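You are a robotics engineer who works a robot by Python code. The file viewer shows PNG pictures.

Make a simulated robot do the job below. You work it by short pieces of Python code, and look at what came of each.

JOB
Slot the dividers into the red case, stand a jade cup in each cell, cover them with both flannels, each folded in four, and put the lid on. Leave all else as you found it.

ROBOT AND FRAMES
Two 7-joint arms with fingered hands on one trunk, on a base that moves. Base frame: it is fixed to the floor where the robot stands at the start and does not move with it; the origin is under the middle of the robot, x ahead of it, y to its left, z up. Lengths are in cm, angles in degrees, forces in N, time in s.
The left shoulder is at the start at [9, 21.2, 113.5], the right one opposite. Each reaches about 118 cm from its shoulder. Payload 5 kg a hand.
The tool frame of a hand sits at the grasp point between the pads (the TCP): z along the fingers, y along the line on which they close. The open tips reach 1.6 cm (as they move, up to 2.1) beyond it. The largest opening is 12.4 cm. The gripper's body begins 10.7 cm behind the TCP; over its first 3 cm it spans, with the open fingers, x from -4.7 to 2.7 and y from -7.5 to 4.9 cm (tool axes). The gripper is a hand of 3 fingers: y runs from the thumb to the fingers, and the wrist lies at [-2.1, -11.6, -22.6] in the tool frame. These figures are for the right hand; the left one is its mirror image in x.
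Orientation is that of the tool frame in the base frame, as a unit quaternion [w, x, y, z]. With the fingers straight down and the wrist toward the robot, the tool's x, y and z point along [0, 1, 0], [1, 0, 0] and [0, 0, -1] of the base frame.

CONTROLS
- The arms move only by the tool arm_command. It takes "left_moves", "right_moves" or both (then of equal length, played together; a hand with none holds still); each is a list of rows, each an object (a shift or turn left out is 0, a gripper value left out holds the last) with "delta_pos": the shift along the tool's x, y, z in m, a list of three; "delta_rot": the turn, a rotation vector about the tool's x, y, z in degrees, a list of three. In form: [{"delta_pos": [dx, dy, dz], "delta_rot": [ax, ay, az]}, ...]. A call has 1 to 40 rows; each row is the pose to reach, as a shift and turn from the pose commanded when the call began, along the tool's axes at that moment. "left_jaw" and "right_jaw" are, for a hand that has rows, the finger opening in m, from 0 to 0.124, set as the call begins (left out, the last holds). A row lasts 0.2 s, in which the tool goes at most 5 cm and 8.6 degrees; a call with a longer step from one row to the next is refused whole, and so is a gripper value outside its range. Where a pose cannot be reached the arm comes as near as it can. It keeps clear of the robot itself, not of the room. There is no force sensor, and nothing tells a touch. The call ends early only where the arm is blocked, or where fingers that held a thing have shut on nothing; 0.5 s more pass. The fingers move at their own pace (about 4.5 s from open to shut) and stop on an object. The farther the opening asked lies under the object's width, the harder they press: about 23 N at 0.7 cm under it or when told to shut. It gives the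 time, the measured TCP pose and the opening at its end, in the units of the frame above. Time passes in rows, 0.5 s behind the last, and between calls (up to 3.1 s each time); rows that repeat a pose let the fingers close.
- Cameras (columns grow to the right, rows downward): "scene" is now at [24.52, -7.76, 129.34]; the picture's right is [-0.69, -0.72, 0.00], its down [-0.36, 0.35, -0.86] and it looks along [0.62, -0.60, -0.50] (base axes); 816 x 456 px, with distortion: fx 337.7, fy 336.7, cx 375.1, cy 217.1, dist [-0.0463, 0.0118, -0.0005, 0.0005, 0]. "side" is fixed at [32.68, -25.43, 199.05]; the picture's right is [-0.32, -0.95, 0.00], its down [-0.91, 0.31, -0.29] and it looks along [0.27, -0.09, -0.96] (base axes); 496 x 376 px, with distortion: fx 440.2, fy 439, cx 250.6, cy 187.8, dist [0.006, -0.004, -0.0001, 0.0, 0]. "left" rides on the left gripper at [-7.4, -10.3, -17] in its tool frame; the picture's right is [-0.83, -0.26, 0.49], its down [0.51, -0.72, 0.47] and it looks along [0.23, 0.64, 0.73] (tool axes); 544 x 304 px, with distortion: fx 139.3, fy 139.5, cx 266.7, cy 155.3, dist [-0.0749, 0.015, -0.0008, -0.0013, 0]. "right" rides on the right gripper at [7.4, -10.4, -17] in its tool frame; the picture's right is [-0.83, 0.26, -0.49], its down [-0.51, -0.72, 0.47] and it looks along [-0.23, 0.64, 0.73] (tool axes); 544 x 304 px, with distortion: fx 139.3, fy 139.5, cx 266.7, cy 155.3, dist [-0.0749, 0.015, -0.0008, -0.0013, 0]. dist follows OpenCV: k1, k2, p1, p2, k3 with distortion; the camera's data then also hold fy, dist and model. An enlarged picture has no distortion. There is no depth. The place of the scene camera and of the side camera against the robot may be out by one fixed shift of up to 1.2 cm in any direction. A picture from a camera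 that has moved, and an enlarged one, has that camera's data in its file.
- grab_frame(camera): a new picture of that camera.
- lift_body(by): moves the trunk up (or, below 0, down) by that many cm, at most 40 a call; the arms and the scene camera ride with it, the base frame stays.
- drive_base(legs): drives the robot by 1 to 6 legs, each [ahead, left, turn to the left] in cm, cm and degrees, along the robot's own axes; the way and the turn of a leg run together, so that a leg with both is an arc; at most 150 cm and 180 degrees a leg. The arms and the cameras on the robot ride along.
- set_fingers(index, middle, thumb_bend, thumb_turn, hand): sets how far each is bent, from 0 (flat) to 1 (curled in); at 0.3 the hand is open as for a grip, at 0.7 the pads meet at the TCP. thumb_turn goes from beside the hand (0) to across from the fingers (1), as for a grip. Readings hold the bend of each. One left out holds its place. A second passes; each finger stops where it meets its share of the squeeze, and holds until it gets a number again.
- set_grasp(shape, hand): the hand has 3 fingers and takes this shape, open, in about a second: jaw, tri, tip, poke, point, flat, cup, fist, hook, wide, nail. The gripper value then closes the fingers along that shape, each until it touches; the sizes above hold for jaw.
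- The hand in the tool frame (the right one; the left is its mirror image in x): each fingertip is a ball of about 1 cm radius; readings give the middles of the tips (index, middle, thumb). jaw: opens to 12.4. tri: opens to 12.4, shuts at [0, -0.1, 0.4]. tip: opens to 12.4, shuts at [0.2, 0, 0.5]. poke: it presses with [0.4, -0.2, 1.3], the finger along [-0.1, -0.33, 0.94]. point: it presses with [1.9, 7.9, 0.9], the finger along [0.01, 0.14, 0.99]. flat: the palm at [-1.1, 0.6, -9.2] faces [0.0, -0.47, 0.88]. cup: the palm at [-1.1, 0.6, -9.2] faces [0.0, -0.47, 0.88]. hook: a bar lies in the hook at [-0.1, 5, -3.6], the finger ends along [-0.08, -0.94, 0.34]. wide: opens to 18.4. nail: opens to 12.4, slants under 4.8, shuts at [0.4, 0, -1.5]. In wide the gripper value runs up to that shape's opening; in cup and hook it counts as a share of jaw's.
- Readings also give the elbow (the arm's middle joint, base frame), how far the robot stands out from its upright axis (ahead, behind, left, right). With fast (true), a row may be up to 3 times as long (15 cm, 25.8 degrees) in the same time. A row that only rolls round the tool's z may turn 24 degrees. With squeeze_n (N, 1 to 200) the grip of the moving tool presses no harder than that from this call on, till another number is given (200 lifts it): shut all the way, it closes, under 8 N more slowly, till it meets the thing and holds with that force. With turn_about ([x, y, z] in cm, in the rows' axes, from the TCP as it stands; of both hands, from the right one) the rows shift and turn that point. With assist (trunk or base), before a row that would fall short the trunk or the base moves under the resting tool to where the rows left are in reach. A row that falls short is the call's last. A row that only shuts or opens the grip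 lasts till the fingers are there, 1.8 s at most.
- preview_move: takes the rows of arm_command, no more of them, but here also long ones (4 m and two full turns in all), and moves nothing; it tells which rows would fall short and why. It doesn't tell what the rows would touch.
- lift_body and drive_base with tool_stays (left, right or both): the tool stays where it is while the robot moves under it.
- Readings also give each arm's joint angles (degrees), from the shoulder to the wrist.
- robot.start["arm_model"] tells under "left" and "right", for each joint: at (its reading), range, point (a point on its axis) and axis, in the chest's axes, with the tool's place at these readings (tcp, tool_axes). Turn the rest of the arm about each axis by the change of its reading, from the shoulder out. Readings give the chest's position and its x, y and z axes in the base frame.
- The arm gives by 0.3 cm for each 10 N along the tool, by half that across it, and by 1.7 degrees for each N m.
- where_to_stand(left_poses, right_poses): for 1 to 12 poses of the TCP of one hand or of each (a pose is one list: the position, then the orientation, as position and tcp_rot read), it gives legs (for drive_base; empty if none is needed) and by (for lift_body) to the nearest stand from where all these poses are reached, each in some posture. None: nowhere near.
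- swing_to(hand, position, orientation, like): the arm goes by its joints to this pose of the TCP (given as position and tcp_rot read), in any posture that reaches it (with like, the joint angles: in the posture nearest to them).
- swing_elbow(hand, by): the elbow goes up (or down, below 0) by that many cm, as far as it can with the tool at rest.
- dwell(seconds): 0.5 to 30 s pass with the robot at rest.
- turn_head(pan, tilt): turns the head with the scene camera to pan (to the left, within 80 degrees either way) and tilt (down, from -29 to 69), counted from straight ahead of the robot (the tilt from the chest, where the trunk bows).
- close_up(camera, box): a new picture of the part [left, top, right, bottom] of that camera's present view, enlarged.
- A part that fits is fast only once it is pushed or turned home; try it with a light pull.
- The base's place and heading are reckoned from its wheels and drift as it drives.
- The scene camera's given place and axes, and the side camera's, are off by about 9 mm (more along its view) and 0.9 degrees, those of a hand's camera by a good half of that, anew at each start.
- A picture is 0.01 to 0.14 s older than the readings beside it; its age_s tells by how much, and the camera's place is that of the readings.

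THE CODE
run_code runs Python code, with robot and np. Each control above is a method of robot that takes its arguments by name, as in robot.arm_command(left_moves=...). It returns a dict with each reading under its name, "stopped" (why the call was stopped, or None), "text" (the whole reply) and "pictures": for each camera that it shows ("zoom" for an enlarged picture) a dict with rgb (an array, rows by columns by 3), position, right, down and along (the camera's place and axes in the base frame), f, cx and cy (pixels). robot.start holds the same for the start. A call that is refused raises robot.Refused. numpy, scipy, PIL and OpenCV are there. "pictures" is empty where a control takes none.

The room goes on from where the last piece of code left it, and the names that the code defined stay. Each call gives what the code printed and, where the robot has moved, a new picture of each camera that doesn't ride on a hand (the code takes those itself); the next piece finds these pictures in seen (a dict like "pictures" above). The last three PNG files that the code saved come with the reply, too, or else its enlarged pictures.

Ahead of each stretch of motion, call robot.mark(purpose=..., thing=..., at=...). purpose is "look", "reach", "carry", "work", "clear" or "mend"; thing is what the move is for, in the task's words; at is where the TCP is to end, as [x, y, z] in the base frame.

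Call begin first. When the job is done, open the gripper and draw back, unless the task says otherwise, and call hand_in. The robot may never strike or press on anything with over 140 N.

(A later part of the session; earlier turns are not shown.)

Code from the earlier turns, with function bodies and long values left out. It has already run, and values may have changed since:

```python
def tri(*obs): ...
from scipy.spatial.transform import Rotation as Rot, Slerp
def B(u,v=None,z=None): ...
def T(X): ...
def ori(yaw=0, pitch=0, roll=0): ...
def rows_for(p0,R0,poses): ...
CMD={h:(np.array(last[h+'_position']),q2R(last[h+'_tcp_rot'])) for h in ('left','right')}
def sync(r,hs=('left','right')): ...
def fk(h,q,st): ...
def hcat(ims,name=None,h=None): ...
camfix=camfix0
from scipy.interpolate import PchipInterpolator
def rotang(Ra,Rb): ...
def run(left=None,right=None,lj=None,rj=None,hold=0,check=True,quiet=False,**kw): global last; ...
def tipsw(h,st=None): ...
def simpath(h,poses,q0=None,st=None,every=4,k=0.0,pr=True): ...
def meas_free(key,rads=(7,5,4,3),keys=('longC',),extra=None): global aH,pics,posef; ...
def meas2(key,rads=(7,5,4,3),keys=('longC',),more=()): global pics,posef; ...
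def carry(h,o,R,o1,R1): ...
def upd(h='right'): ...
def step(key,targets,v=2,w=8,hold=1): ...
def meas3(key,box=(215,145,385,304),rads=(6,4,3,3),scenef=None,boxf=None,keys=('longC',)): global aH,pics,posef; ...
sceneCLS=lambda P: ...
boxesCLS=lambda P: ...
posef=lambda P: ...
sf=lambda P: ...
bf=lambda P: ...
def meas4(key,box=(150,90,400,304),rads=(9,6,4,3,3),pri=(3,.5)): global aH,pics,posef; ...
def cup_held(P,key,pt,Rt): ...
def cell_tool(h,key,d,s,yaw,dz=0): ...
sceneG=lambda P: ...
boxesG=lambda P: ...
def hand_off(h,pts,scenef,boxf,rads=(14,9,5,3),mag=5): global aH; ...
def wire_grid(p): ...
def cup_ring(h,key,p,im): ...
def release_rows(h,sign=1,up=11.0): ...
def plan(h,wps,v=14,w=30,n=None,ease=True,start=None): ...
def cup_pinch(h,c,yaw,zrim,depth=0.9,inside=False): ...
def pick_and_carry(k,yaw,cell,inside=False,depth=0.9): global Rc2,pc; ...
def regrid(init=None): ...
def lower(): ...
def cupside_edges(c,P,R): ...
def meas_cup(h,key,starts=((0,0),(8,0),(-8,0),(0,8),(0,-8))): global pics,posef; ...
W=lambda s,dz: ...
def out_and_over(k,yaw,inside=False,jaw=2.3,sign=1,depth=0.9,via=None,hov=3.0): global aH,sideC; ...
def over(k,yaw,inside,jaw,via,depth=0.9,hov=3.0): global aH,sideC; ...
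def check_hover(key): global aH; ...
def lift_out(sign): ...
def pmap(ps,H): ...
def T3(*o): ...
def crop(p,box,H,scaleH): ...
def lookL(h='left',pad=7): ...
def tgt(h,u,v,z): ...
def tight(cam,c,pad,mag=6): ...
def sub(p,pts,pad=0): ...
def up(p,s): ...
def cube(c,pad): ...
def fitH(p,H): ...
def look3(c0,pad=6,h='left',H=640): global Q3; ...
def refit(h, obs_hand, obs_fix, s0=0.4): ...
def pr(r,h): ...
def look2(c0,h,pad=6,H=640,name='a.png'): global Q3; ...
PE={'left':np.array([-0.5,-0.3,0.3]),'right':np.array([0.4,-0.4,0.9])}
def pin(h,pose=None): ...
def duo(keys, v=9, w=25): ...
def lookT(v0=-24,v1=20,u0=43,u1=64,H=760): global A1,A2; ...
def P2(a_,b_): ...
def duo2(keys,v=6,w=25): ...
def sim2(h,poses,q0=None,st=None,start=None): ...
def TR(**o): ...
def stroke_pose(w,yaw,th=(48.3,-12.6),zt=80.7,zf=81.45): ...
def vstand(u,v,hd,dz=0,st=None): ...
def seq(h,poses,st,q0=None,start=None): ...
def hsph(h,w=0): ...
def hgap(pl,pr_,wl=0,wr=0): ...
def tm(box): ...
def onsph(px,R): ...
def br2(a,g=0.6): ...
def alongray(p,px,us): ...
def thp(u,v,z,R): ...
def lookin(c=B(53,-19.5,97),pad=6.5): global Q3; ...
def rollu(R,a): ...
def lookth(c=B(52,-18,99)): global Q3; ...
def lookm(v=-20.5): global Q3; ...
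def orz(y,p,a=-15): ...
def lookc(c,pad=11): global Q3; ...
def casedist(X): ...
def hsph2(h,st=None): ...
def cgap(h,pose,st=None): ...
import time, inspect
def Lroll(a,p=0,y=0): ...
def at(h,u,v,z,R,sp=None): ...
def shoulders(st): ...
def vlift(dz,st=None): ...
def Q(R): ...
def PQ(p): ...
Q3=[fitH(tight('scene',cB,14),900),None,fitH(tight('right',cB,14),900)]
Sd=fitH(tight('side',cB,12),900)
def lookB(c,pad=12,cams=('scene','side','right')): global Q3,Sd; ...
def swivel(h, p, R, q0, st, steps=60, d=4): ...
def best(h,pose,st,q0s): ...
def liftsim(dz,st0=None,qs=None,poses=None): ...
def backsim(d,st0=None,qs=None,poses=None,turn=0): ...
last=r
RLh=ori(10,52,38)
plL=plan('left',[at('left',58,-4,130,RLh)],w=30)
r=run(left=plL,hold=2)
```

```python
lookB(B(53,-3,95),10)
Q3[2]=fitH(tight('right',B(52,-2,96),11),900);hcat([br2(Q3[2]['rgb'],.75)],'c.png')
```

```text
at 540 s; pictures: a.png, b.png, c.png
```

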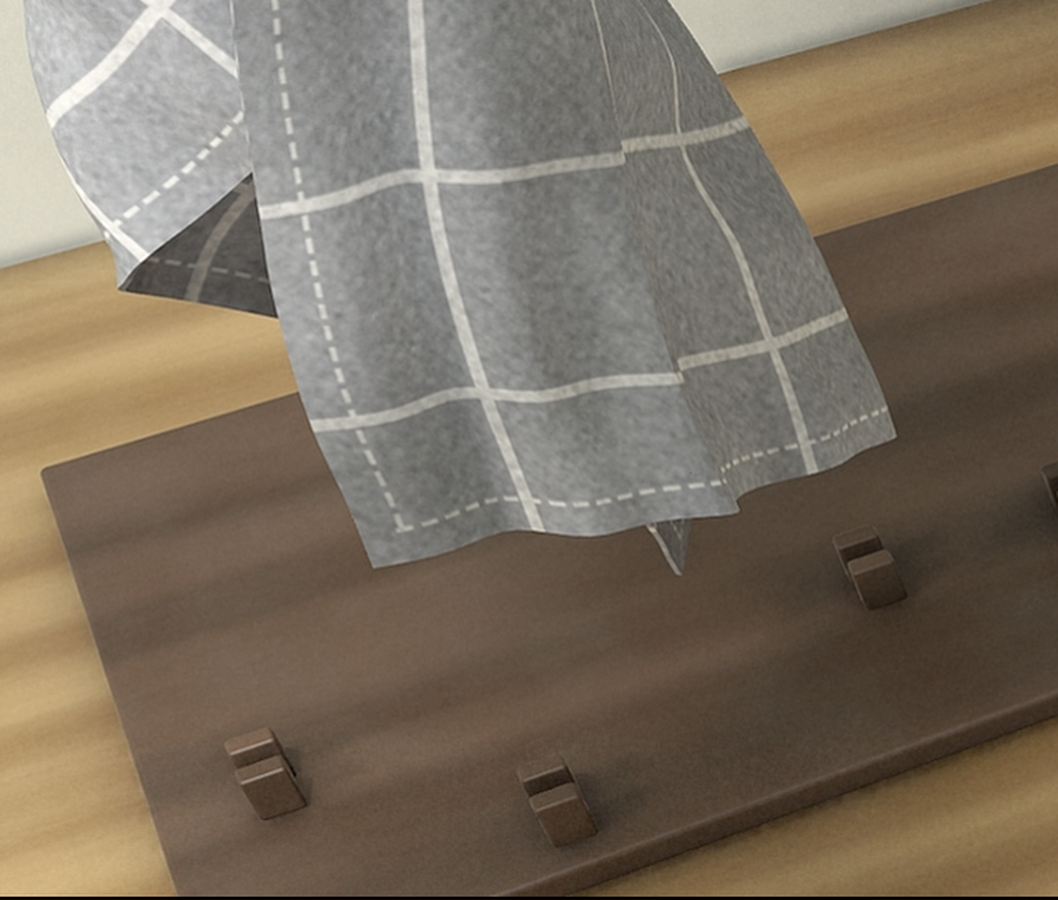

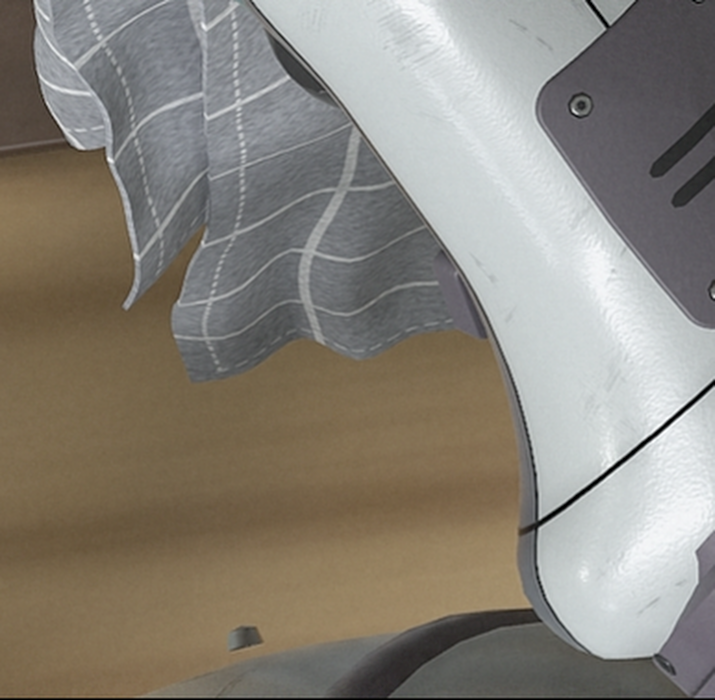

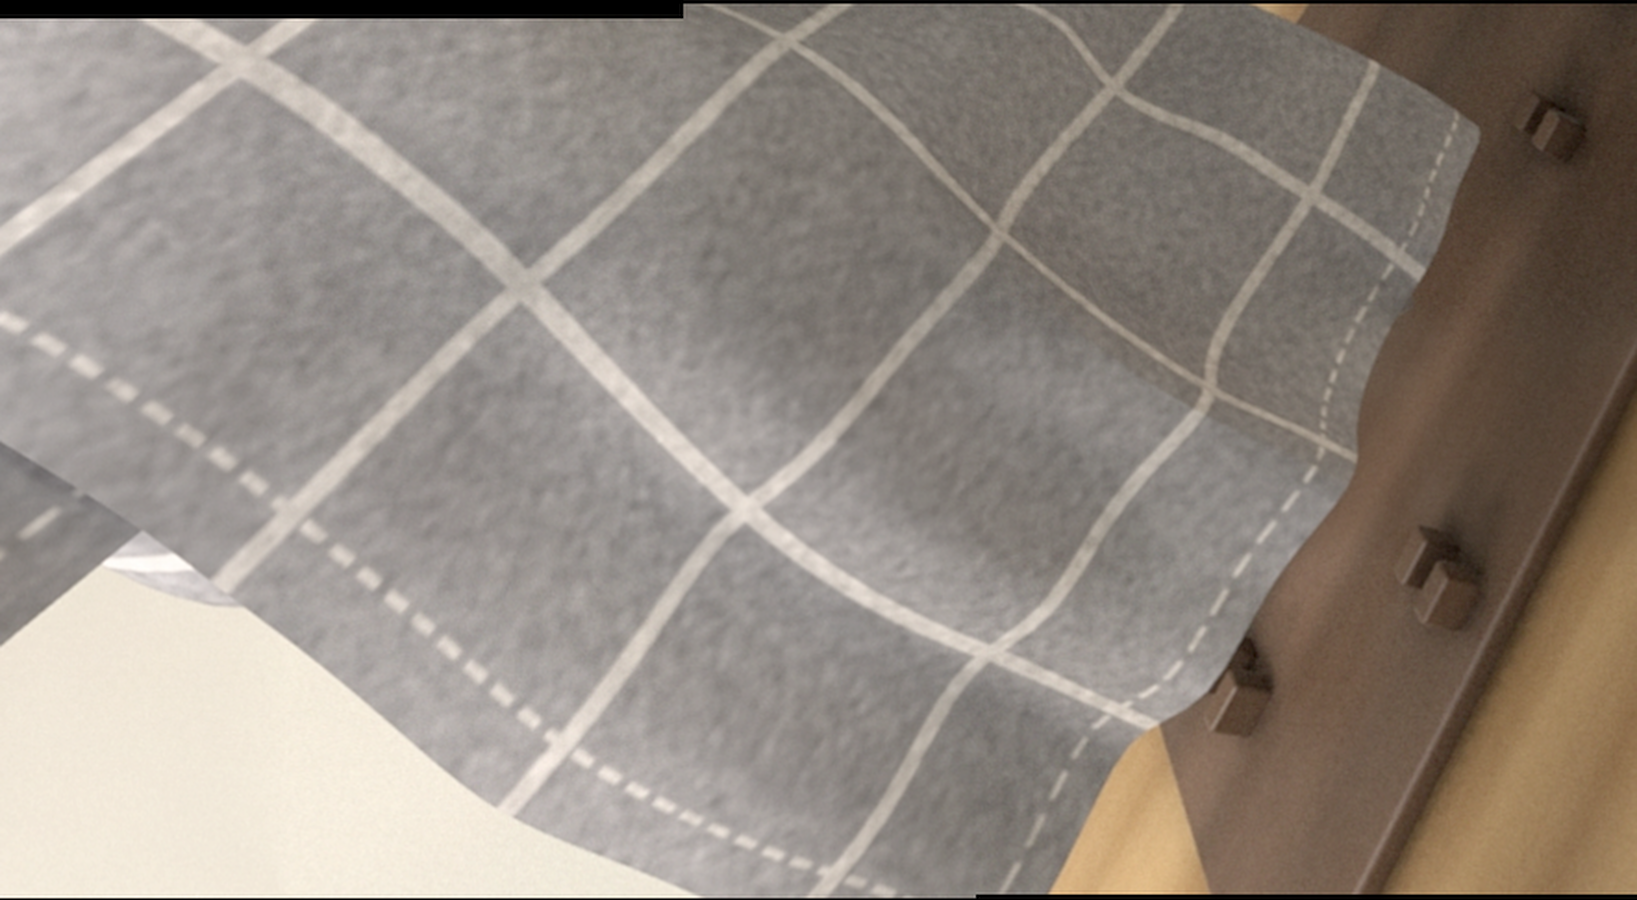

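```python
def TS(s=None,d=None,r=None,l=None):
    obs=[(camfix(p),*px) for p,px in ((Q3[0],s),(Sd,d),(Q3[2],r),(Q3[1],l)) if px is not None]
    X,e=tri(*obs); return T(X).round(1),e
print('B',TS(s=(372,568),d=(190,382)))
print('bottom line1',TS(s=(537,530),d=(320,343)),TS(s=(537,530),r=(1152,722)))
print('x11',TS(s=(485,393),r=(988,656)))
print('x12',TS(s=(428,176),r=(744,511)))
print('edge2',TS(s=(262,212),r=(510,812)))
print('bottom line2',TS(s=(737,512),r=(1355,458)))
print('D',TS(d=(126,308),s=(0,0)) if 0 else alongray(camfix(Sd),(126,308),[52,53,54,55]))
```

```text
B (array([52.7,  0.5, 95.3]), [0.12, 0.12])
bottom line1 (array([53.2, -2.2, 94.7]), [0.11, 0.11]) (array([53.5, -2.3, 94.5]), [0.02, 0.02])
x11 (array([53.7, -2.5, 97.3]), [0.02, 0.02])
x12 (array([ 54.2,  -3.2, 101.3]), [0.04, 0.04])
edge2 (array([ 53.3,  -0.6, 101.8]), [0.0, 0.0])
bottom line2 (array([54.2, -5.6, 93.1]), [0.03, 0.03])
D [array([ 52. ,  -1. , 110.5]), array([ 53. ,   0.2, 104.2]), array([54. ,  1.4, 97.9]), array([55. ,  2.6, 91.7])]
at 540 s; pictures: none, as the robot has not moved
```

```python
def Rzy(z,n):
    z=np.array(z,float);z/=np.linalg.norm(z);n=np.array(n,float);y=n-(n@z)*z;y/=np.linalg.norm(y);M=np.array([np.cross(y,z),y,z]).T
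    return np.array([B(*M[:,i]) for i in range(3)]).T
def dirv(yaw,el): return np.array([np.cos(np.radians(yaw))*np.cos(np.radians(el)),np.sin(np.radians(yaw))*np.cos(np.radians(el)),np.sin(np.radians(el))])
def armsph(h,q,st):
    p,R,P=fk(h,np.array(q,float),st); S=[]
    for f,r_ in ((0.3,6.5),(0.6,6.5),(1,7)): S.append(np.r_[P[1]+(P[3]-P[1])*f,r_])
    for f,r_ in ((0.2,6),(0.4,8),(0.55,8.7),(0.7,8),(0.85,5.5)): S.append(np.r_[P[3]+(P[5]-P[3])*f,r_])
    a=hsph(h,3); return np.vstack([S,np.c_[p+a[:,:3]@R.T,a[:,3]]])
def agap(ql,qr,st):
    a,b=armsph('left',ql,st),armsph('right',qr,st); D=np.linalg.norm(a[:,None,:3]-b[None,:,:3],axis=2)-a[:,3][:,None]-b[:,3][None]; return round(float(D.min()),1),tuple(int(x) for x in np.unravel_index(D.argmin(),D.shape))
def tgap(h,q,st):
    a=armsph(h,q,st); X=T(a[:,:3]); d=np.sqrt(np.maximum(44.3-X[:,0],0)**2+np.maximum(X[:,1]-22.1,0)**2+np.maximum(X[:,2]-80.4,0)**2+np.maximum(76-X[:,2],0)**2)-a[:,3]; return round(float(d.min()),1)
nB=(-0.98,-0.2,0)
for yw,el in [(-30,0),(-35,5),(-30,12),(-40,5),(-25,15)]:
    R=Rzy(dirv(yw,el),nB); pB=at('right',53.0,-0.8,96.4,R)
    pl=plan('right',[at('right',46,-6,96,Rzy(dirv(yw/2,el/2),(-.5,-.8,0))),(pB[0]-4*R[:,2],R),pB]); o=simpath('right',pl,pr=False); q,P=o[-1]
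    print(yw,el,'mis',round(np.degrees(np.arccos(T(R[:,1])@np.array(nB)))),q.round(0),'elb',T(P[3]).round(0),'wr',T(P[5]).round(0),'gap',agap(last['left_joint angles'],q,last),'tab',min(tgap('right',q_,last) for q_,_ in o))
    print('   ',robot.preview_move(right_moves=rows_for(*CMD['right'],pl))['text'][:300])
```

```text
-30 0 mis 48 [ 61. -23. -42.  73. -88. -98. 160.] elb [ 3. -2. 83.] wr [39. 20. 95.] gap (2.8, (2, 8)) tab 8.6
    right hand would fall short: row 9, 10, 11, 12, 13, 14 (row 9: the arm would meet the other arm; short by 0.7 cm and 1.0 degrees; another posture of the arm reaches the last pose; with assist the robot looks for a place from which the rows are in reach)
right fingertips at the last pose, as now bent
-35 5 mis 43 [  64.  -23.  -44.   66.  -92. -103.  163.] elb [ 4. -3. 84.] wr [41. 21. 92.] gap (5.1, (2, 6)) tab 4.9
    right hand would fall short: row 10, 11, 12, 13, 14, 15 (row 10: the arm would meet the other arm; short by 1.2 cm and 2.0 degrees; another posture of the arm reaches the last pose; with assist the robot looks for a place from which the rows are in reach)
right fingertips at the last pose, as now be
-30 12 mis 47 [  58.  -23.  -39.   67. -107.  -92.  164.] elb [ 1. -2. 82.] wr [40. 18. 87.] gap (6.5, (2, 8)) tab 1.7
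    every row is in reach
right fingertips at the last pose, as now bent (base frame): [[49.8, -14.7, 98.4], [49.8, -15.5, 96.0], [54.2, -10.4, 96.0]]
-40 5 mis 38 [  69.  -23.  -47.   60.  -87. -111.  165.] elb [ 7. -3. 86.] wr [43. 21. 92.] gap (4.3, (2, 6)) tab 3.9
    right hand would fall short: row 10, 11, 12, 13, 14, 15 (row 10: the arm would meet the other arm; short by 2.0 cm and 4.0 degrees; another posture of the arm reaches the last pose; with assist the robot looks for a place from which the rows are in reach)
right fingertips at the last pose, as now be
-25 15 mis 51 [  57.  -20.  -41.   69. -110.  -87.  163.] elb [ 0. -4. 80.] wr [39. 16. 85.] gap (7.3, (2, 8)) tab 0.7
    every row is in reach
right fingertips at the last pose, as now bent (base frame): [[50.0, -14.6, 98.7], [50.0, -15.7, 96.4], [54.1, -10.4, 95.8]]
at 540 s; pictures: scene, side
```

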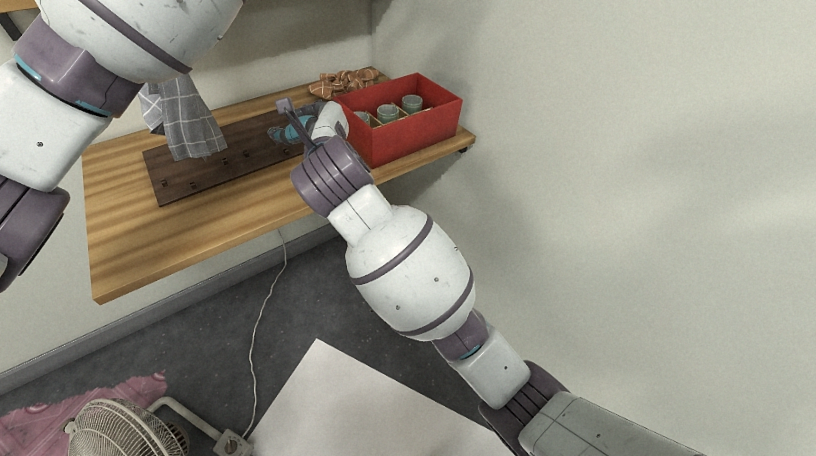

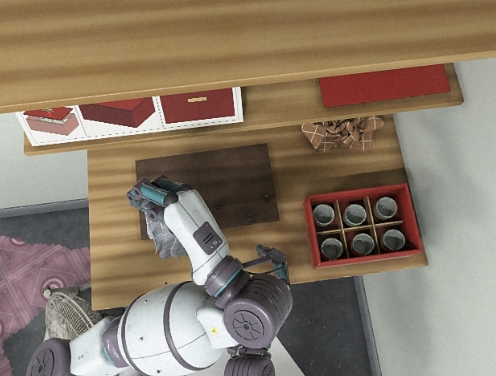

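```python
print(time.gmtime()[3:5], robot.grab_frame(camera='side')['text'][:60])
PE['right']=np.array([0.4,-0.3,0.2])
pL0=pin('left'); print(pL0)
for dzz,dv,yw,el in [(4,0,-32,14),(5,-2,-33,16),(6,0,-35,16)]:
    R=Rzy(dirv(yw,el),nB); pB=at('right',53.1,-1.2+dv,96.1+dzz,R)
    wpR=[at('right',45,-9,96+dzz*.5,Rzy(dirv(-5,0),(-.3,-.9,0))),(pB[0]-5.5*R[:,2],R),pB]
    plR=plan('right',wpR); plL=plan('left',[at('left',pL0[0],pL0[1]+dv,pL0[2]+dzz,CMD['left'][1])],v=4)
    plL=plL+[plL[-1]]*(len(plR)-len(plL))
    o=simpath('right',plR,pr=False); q,P=o[-1]; ql,Pl=simpath('left',plL,pr=False)[-1]
    print(dzz,yw,el,'mis',round(np.degrees(np.arccos(T(R[:,1])@np.array(nB)))),q.round(0),'wr',T(P[5]).round(0),'Lelb',T(Pl[3]).round(0),'gap',agap(ql,q,last),'tab',min(tgap('right',q_,last) for q_,_ in o))
    print('   ',robot.preview_move(left_moves=rows_for(*CMD['left'],plL),right_moves=rows_for(*CMD['right'],plR))['text'][:200])
```

```text
(13, 4) taken
[ 58.  -4. 130.]
4 -32 14 mis 45 [  61.  -23.  -39.   67. -108.  -93.  161.] wr [41. 18. 90.] Lelb [ 33.  16. 112.] gap (7.0, (2, 8)) tab 3.4
    every row is in reach
left fingertips at the last pose, as now bent (base frame): [[56.5, -16.6, 134.4], [55.8, -14.5, 135.3], [55.5, -15.5, 133.2]]
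right fingertips at the last pose, as now bent (bas
5 -33 16 mis 43 [  62.  -21.  -39.   67. -109.  -93.  161.] wr [42. 16. 90.] Lelb [ 32.  14. 113.] gap (8.2, (2, 8)) tab 3.2
    every row is in reach
left fingertips at the last pose, as now bent (base frame): [[56.1, -18.6, 135.4], [55.4, -16.5, 136.3], [55.1, -17.5, 134.2]]
right fingertips at the last pose, as now bent (bas
6 -35 16 mis 41 [  64.  -23.  -40.   64. -108.  -97.  161.] wr [43. 18. 91.] Lelb [ 33.  16. 113.] gap (7.8, (2, 8)) tab 4.0
    every row is in reach
left fingertips at the last pose, as now bent (base frame): [[56.6, -16.6, 136.4], [55.8, -14.5, 137.3], [55.5, -15.5, 135.2]]
right fingertips at the last pose, as now bent (bas
at 540 s; pictures: scene, side
```

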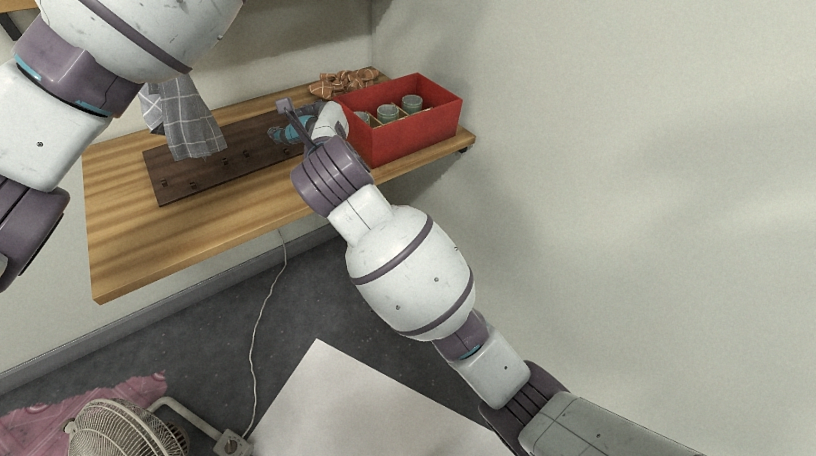

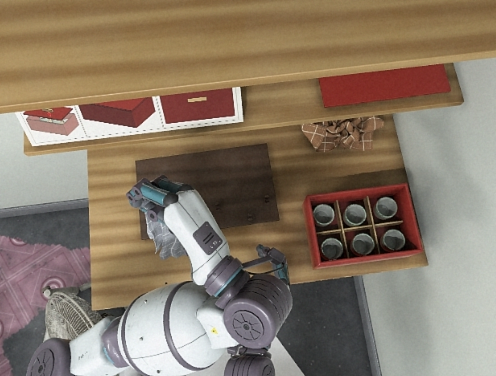

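```python
dzz,dv=6,-2
RB=Rzy(dirv(-33,15),nB); pB=at('right',53.1,-1.2+dv,96.1+dzz,RB)
wpR=[at('right',46,-10,99.5,Rzy(dirv(-5,0),(-.3,-.9,0))),(pB[0]-5.5*RB[:,2],RB)]
plR=plan('right',wpR,v=12,w=28); plL=plan('left',[at('left',pL0[0],pL0[1]+dv,pL0[2]+dzz,CMD['left'][1])],v=4)
print(len(plR),len(plL))
robot.mark(purpose='mend',thing='grey flannel',at=[float(x) for x in pB[0]])
r=run(left=plL,right=plR,rj=4.4)
if r: lookB(B(52.5,-2,102),7)
```

```text
15 11
t 543.8 None
left T [ 58.12  -5.81 136.36] err [ 0.01 -0.06 -0.07] 0.4 open 0.36 q [ 112    7  -51   84  -42 -115   24] elb [ 32.  14. 114.]
  tips [[-0.9, 0.29, -0.19], [1.45, 0.47, 0.11], [0.04, -1.27, 0.41]] [0.73, 0.72, 0.69, 1.0]
right T [ 48.76  -1.   100.54] err [-0.02 -0.01 -0.08] 0.0 open 4.43 q [  72  -10  -65   74  -85 -115  155] elb [  8. -14.  85.]
  tips [[0.94, 3.2, 0.53], [-1.65, 3.2, 0.52], [0.06, -3.32, 0.46]] [0.55, 0.55, 0.56, 1.0]
at 544 s; pictures: scene, side, a.png, b.png, c.png
```

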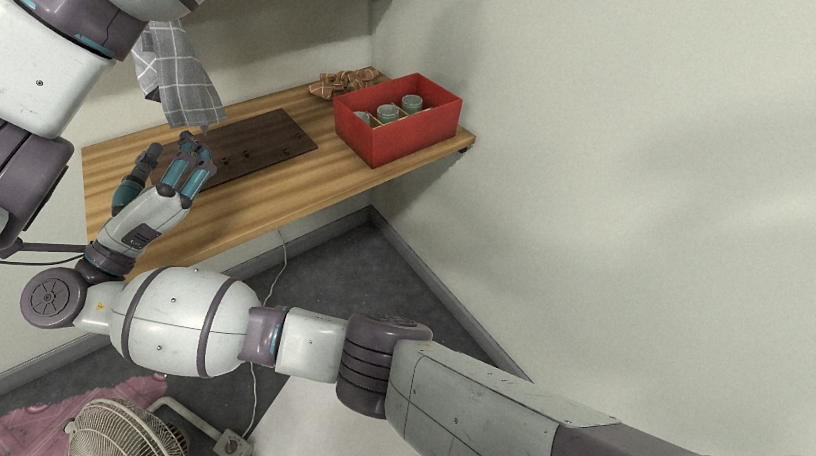

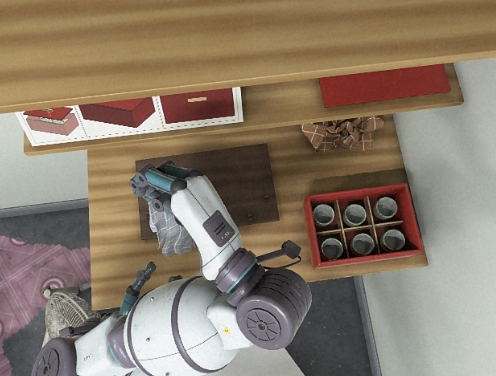

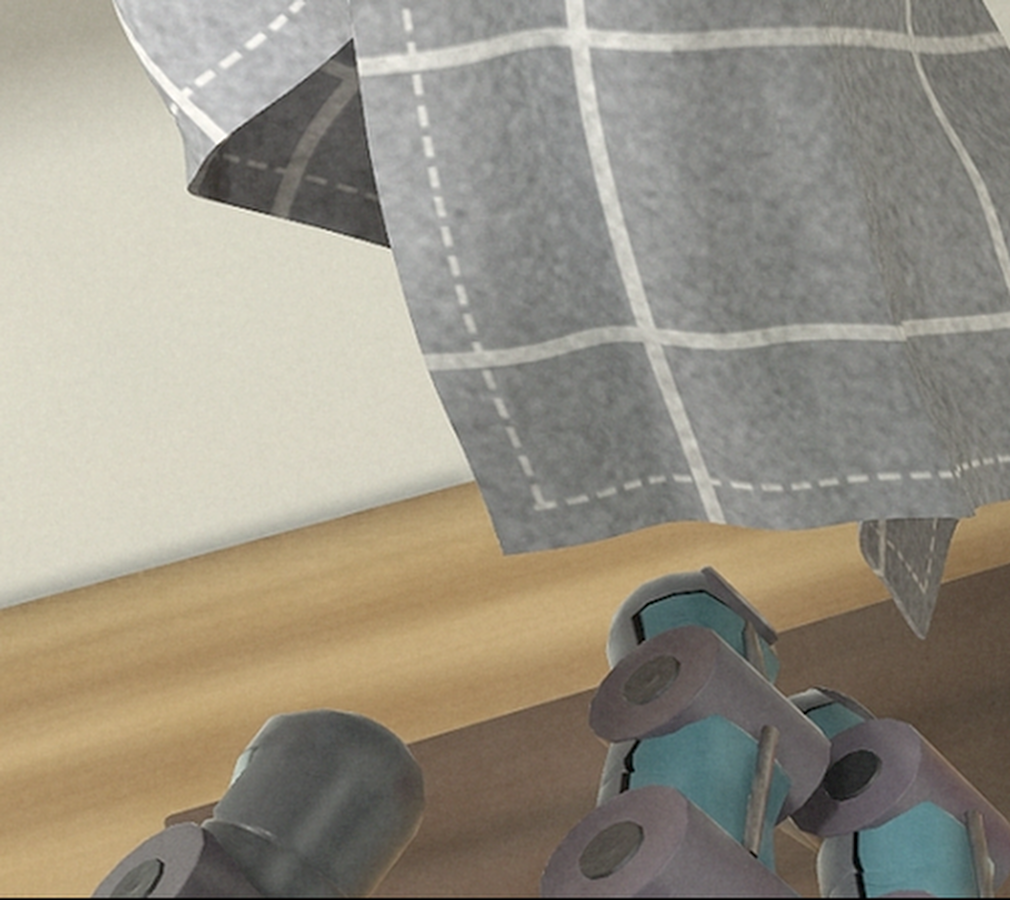

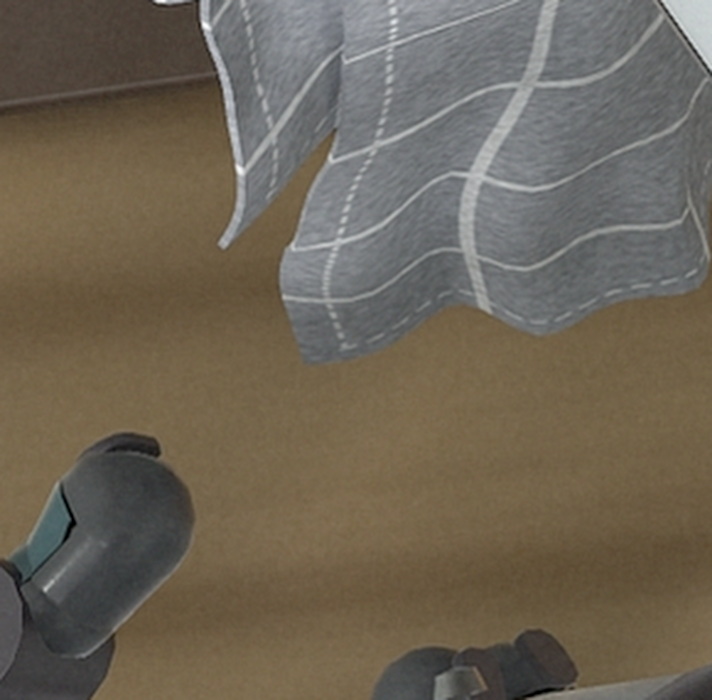

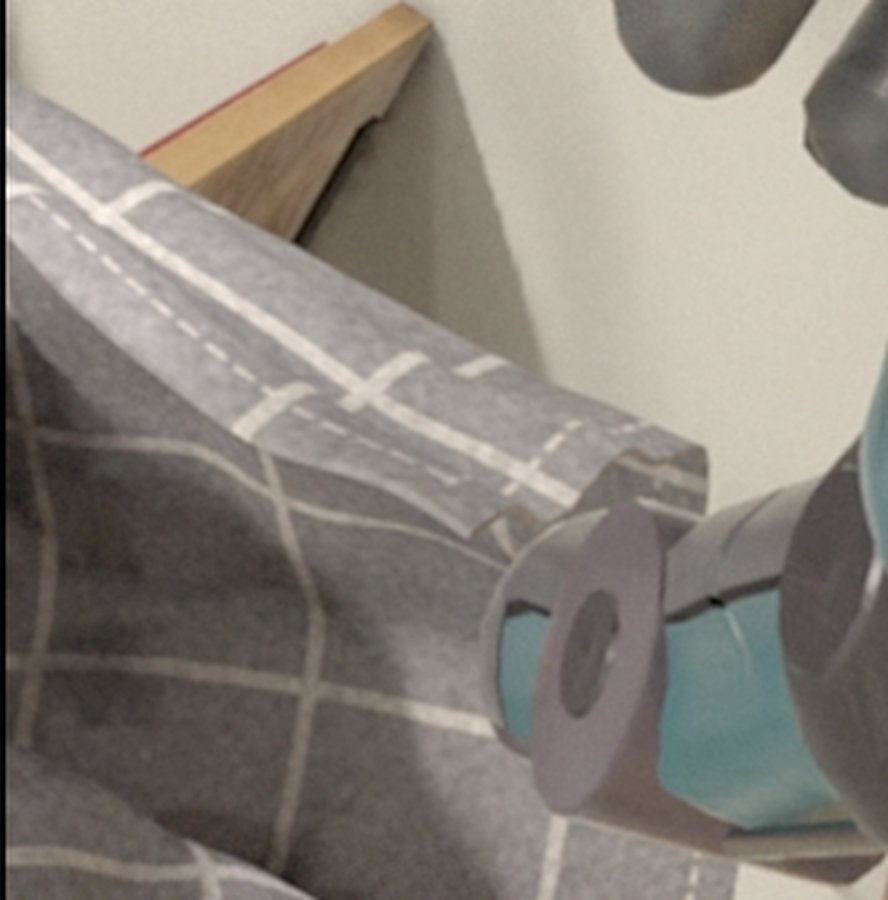

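```python
print('B',TS(s=(503,554),d=(303,363),r=(470,538)),TS(s=(503,554),d=(303,363)),TS(s=(503,554),r=(470,538)))
print('bot1',TS(s=(716,521),d=(487,310)));print('edge1',TS(s=(428,363),d=(283,297),r=(243,436)))
print('thumb seen',TS(s=(340,785),d=(135,510)),'told',T(tipsw('right')).round(1))
def px(p,X):
    p=camfix(p); d=np.array(X)-p['position']; z=d@p['along']; return (np.array([d@p['right'],d@p['down']])/z*p['f']+[p['cx'],p['cy']]).round(0)
for X in tipsw('right'): print(px(Q3[0],X),px(Sd,X),px(Q3[2],X))
```

```text
B (array([ 52.5,  -1.1, 101.3]), [0.13, 0.12, 0.07]) (array([ 52.5,  -1.1, 101.4]), [0.11, 0.11]) (array([ 52.6,  -1.3, 101.2]), [0.04, 0.04])
bot1 (array([ 53. ,  -3.9, 100.7]), [0.09, 0.09])
edge1 (array([ 53.1,  -1.4, 103.8]), [0.14, 0.14, 0.07])
thumb seen (array([50.8,  1.9, 99.7]), [0.06, 0.06]) told [[ 46.8  -3.  102. ]
 [ 47.   -3.9  99.6]
 [ 50.6   1.8  99.6]]
[709. 667.] [457. 718.] [722. -12.]
[847. 791.] [540. 710.] [927. 109.]
[352. 794.] [151. 521.] [621. 626.]
at 544 s; pictures: none, as the robot has not moved
```

```python
pB=at('right',53.15,-2.95,102.15,RB)
plR=plan('right',[(pB[0],RB)],v=5)
r=run(right=plR)
if r: lookB(B(52.8,-2.5,102),6)
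```

```text
t 546.0 None
right T [ 53.35  -3.6  102.05] err [ 0.07  0.04 -0.05] 0.1 open 4.43 q [  79   -9  -66   68  -77 -115  159] elb [ 11. -15.  89.]
  tips [[0.94, 3.2, 0.53], [-1.65, 3.2, 0.52], [0.06, -3.32, 0.46]] [0.55, 0.55, 0.56, 1.0]
at 546 s; pictures: scene, side, a.png, b.png, c.png
```

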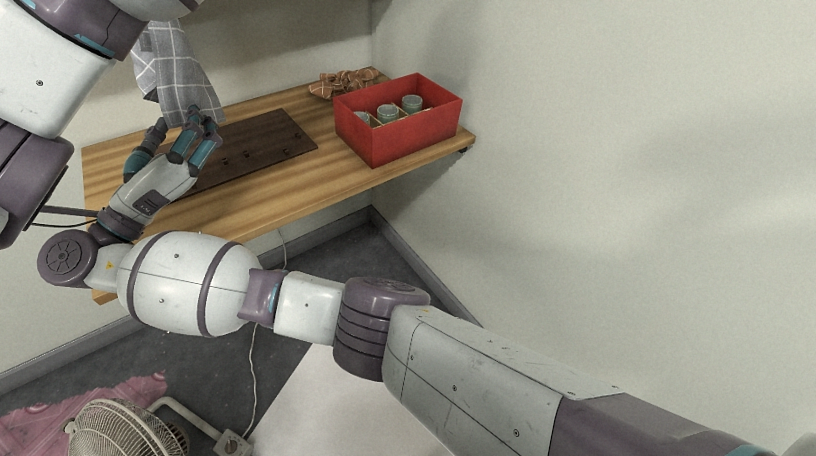

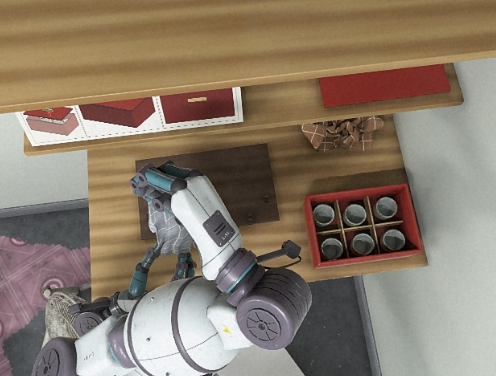

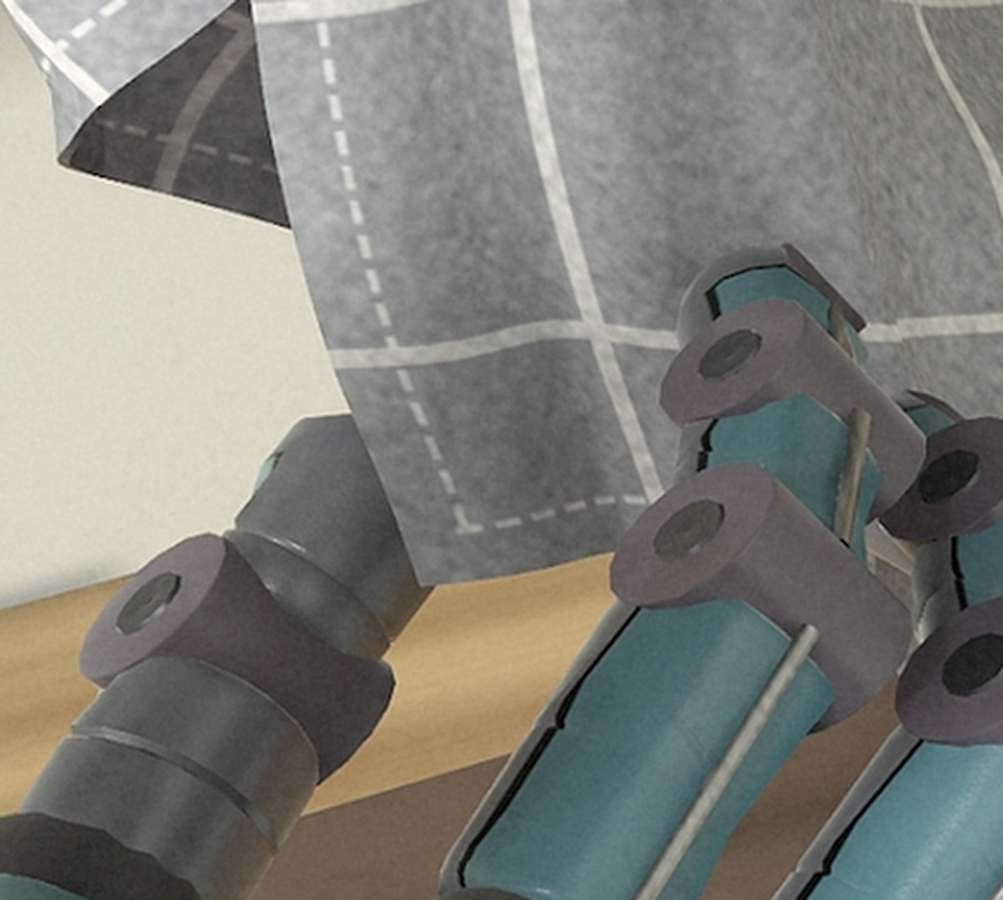

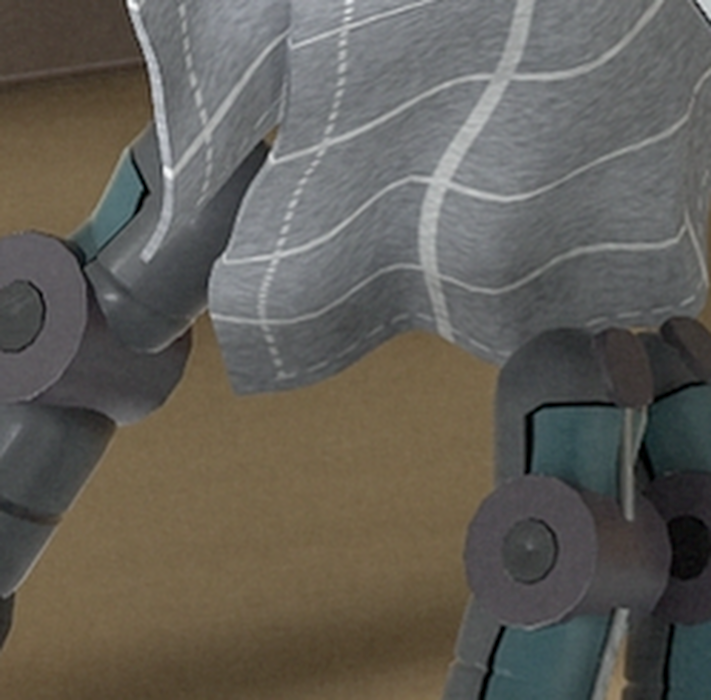

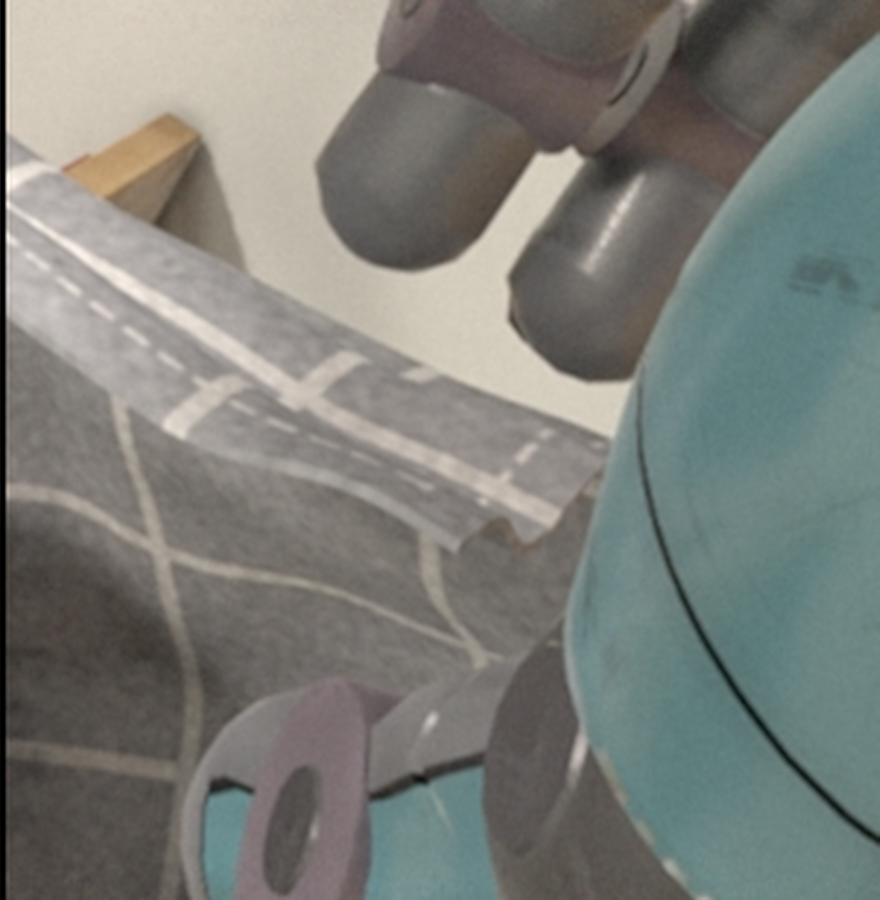

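```python
r=robot.set_fingers(index=.76,middle=.72,thumb_bend=.73,hand='right'); last=r; pr(r,'right')
if r['right_opening']>0.8:
    r=robot.set_fingers(index=.76,middle=.72,thumb_bend=.73,hand='right'); last=r; pr(r,'right')
lookB(B(52.8,-2.5,102),6)
```

```text
547.2 [ 53.35  -3.63 102.05] 0.42 [0.72, 0.72, 0.7, 1.0] [[0.87, 0.58, -0.11], [-1.45, 0.63, 0.15], [0.15, -1.09, 0.44]]
at 550 s; pictures: scene, side, a.png, b.png, c.png
```

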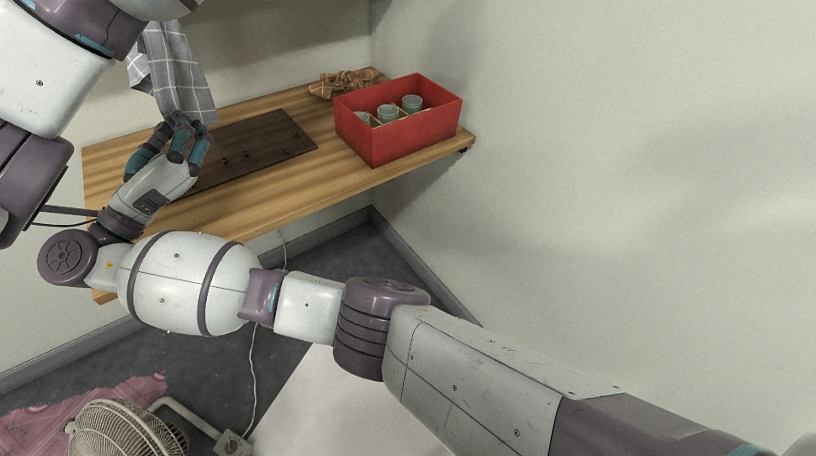

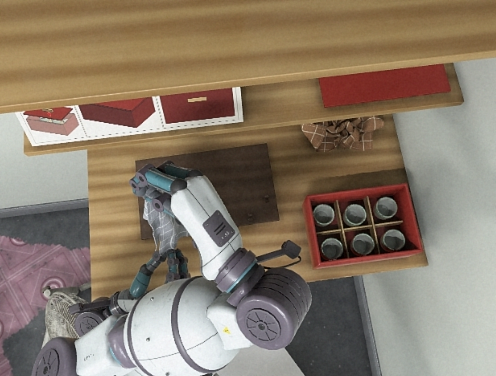

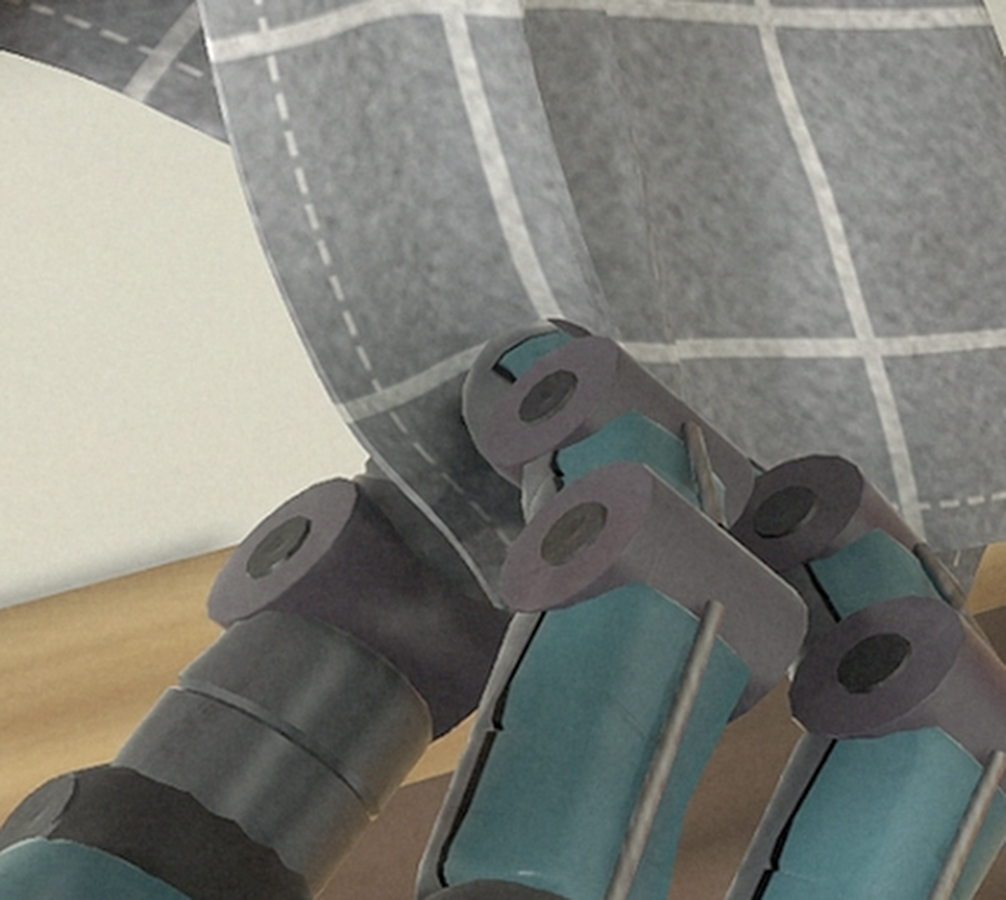

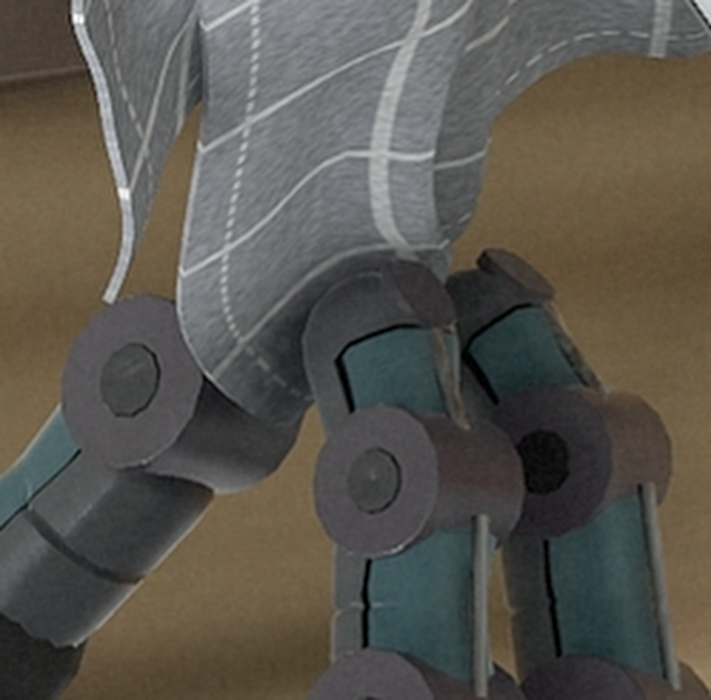

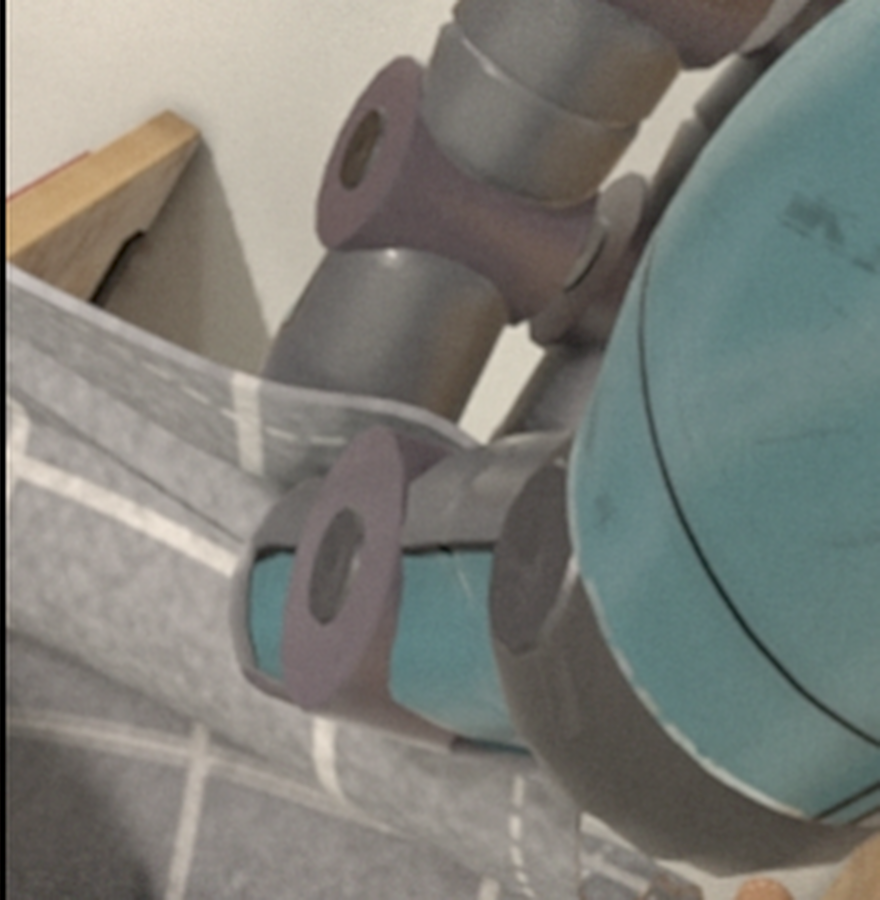

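```python
PE['right']=np.array([0.45,-0.3,0.2])
print(pin('left'),pin('right'))
def Rzx(z,x):
    z=np.array(z,float);z/=np.linalg.norm(z);x=np.array(x,float);x=x-(x@z)*z;x/=np.linalg.norm(x);M=np.array([x,np.cross(z,x),z]).T
    return np.array([B(*M[:,i]) for i in range(3)]).T
RRs=[Rzx(dirv(12,-5),(0,0,1)),Rzx(dirv(48,-35),(0,.5,1)),ori(12,15,28),ori(5,12,15)]
RLs=[ori(6,46,30),ori(0,32,14),ori(-4,18,-4),ori(-5,12,-12)]
Lp=[(56,-3,132),(51,2,122),(45,6,112),(41.5,7.2,107)]
Rp=[(48,-10,102.5),(45.5,-20,104.5),(43,-25.5,107),(41.5,-26.8,107)]
def both(Lp,Rp,RLs,RRs,v=12,w=30,sp=None):
    l,r_=pin('left'),pin('right'); KL=[l]+[np.array(x,float) for x in Lp]; KR=[r_]+[np.array(x,float) for x in Rp]; A=[CMD['left'][1]]+list(RLs); Bq=[CMD['right'][1]]+list(RRs); ts=[0.]
    for i in range(1,len(KL)):
        vv=sp[i-1] if sp else v
        ts.append(ts[-1]+max(np.linalg.norm(KL[i]-KL[i-1])/vv,np.linalg.norm(KR[i]-KR[i-1])/vv,rotang(A[i-1],A[i])/w,rotang(Bq[i-1],Bq[i])/w,.05))
    ts=np.array(ts);Tt=ts[-1];ta=min(0.6,Tt/2);tot=Tt+ta;N=int(np.ceil(tot/0.2));tt=np.arange(1,N+1)/N*tot
    s=np.clip(np.where(tt<ta,tt**2/(2*ta),np.where(tt>Tt,Tt-(tot-tt)**2/(2*ta),tt-ta/2)),0,Tt)
    a=PchipInterpolator(ts,np.array(KL))(s);b=PchipInterpolator(ts,np.array(KR))(s)
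    RA=Slerp(ts,Rot.from_matrix(np.array(A)))(s).as_matrix();RBq=Slerp(ts,Rot.from_matrix(np.array(Bq)))(s).as_matrix()
    return [at('left',*p,R) for p,R in zip(a,RA)],[at('right',*p,R) for p,R in zip(b,RBq)]
plL,plR=both(Lp,Rp,RLs,RRs,v=13,w=36)
def chk(plL,plR,ev=5):
    ol=simpath('left',plL,every=ev);orr=simpath('right',plR,every=ev)
    print('n',len(plL),'dist',[float(round(np.linalg.norm(pin('left',a)-pin('right',b)),1)) for a,b in zip(plL,plR)][::2])
    print('agap',min(agap(a[0],b[0],last) for a,b in zip(ol,orr)),'tab',min(tgap('right',q,last) for q,_ in orr),min(tgap('left',q,last) for q,_ in ol),'case',min(cgap('right',p) for p in plR))
    if len(plL)<=40: print(robot.preview_move(left_moves=rows_for(*CMD['left'],plL),right_moves=rows_for(*CMD['right'],plR))['text'][:260])
chk(plL,plR)
```

```text
[ 58.  -6. 136.] [ 53.15  -2.93 102.2 ]
   4 [ 57.  -5. 135.] [ 109    9  -48   90  -39 -114   23] m 1 e 0.0 elb [ 32.  16. 112.] wr [ 37. -19. 139.]
   9 [ 56.  -2. 132.] [ 104   12  -42  101  -32 -115   22] m 0 e 0.0 elb [ 32.  19. 108.] wr [ 34. -13. 139.]
   14 [ 53.   1. 125.] [  93   12  -30  114  -23 -115   19] m 0 e 0.2 elb [ 30.  21. 100.] wr [ 31.  -4. 136.]
   19 [ 49.   5. 117.] [  81    7  -13  125  -14 -115   13] m 0 e 0.8 elb [24. 18. 91.] wr [ 29.   6. 133.]
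   24 [ 43.   7. 109.] [  70   -7    7  133   -8 -115    1] m 0 e 2.2 elb [16. 10. 84.] wr [ 27.  15. 127.]
   26 [ 42.   8. 107.] [  70  -14   12  134  -12 -115   -6] m 0 e 2.1 elb [14.  5. 85.] wr [ 27.  16. 126.]
   4 [ 51.  -7. 102.] [  73    4  -64   97  -63 -101  153] m 14 e 0.0 elb [  6. -25.  84.] wr [31.  9. 96.]
   9 [ 48. -12. 103.] [ 70  24 -56 120 -28 -80 144] m 24 e 0.0 elb [ -2. -40.  85.] wr [ 23.  -8. 103.]
   14 [ 47. -19. 104.] [ 83  47 -57 123  11 -53 120] m 21 e 0.0 elb [ -8. -55.  99.] wr [ 23. -25. 110.]
   19 [ 45. -24. 106.] [110  58 -78 112  67 -31  63] m 32 e 0.0 elb [-11. -61. 114.] wr [ 27. -38. 118.]
   24 [ 43. -27. 107.] [123  58 -85 109  82 -44  37] m 35 e 0.0 elb [-10. -61. 120.] wr [ 28. -38. 125.]
   26 [ 42. -28. 107.] [125  58 -86 111  77 -47  42] m 33 e 0.0 elb [-10. -61. 121.] wr [ 27. -37. 126.]
n 27 dist [34.3, 34.0, 33.2, 32.3, 31.4, 30.3, 29.2, 28.6, 28.7, 29.3, 30.4, 32.0, 33.4, 34.0]
agap (0.3, (2, 8)) tab 5.1 15.3 case (17.2, 4, 22.2)
left hand would fall short: row 26, 27 (row 26: joint 2, 6 at its end (1 is at the shoulder); short by 0.6 cm and 1.0 degrees; another posture of the arm reaches the last pose; with assist the robot looks for a place from which the rows are in reach)
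right han
at 552 s; pictures: scene, side
```

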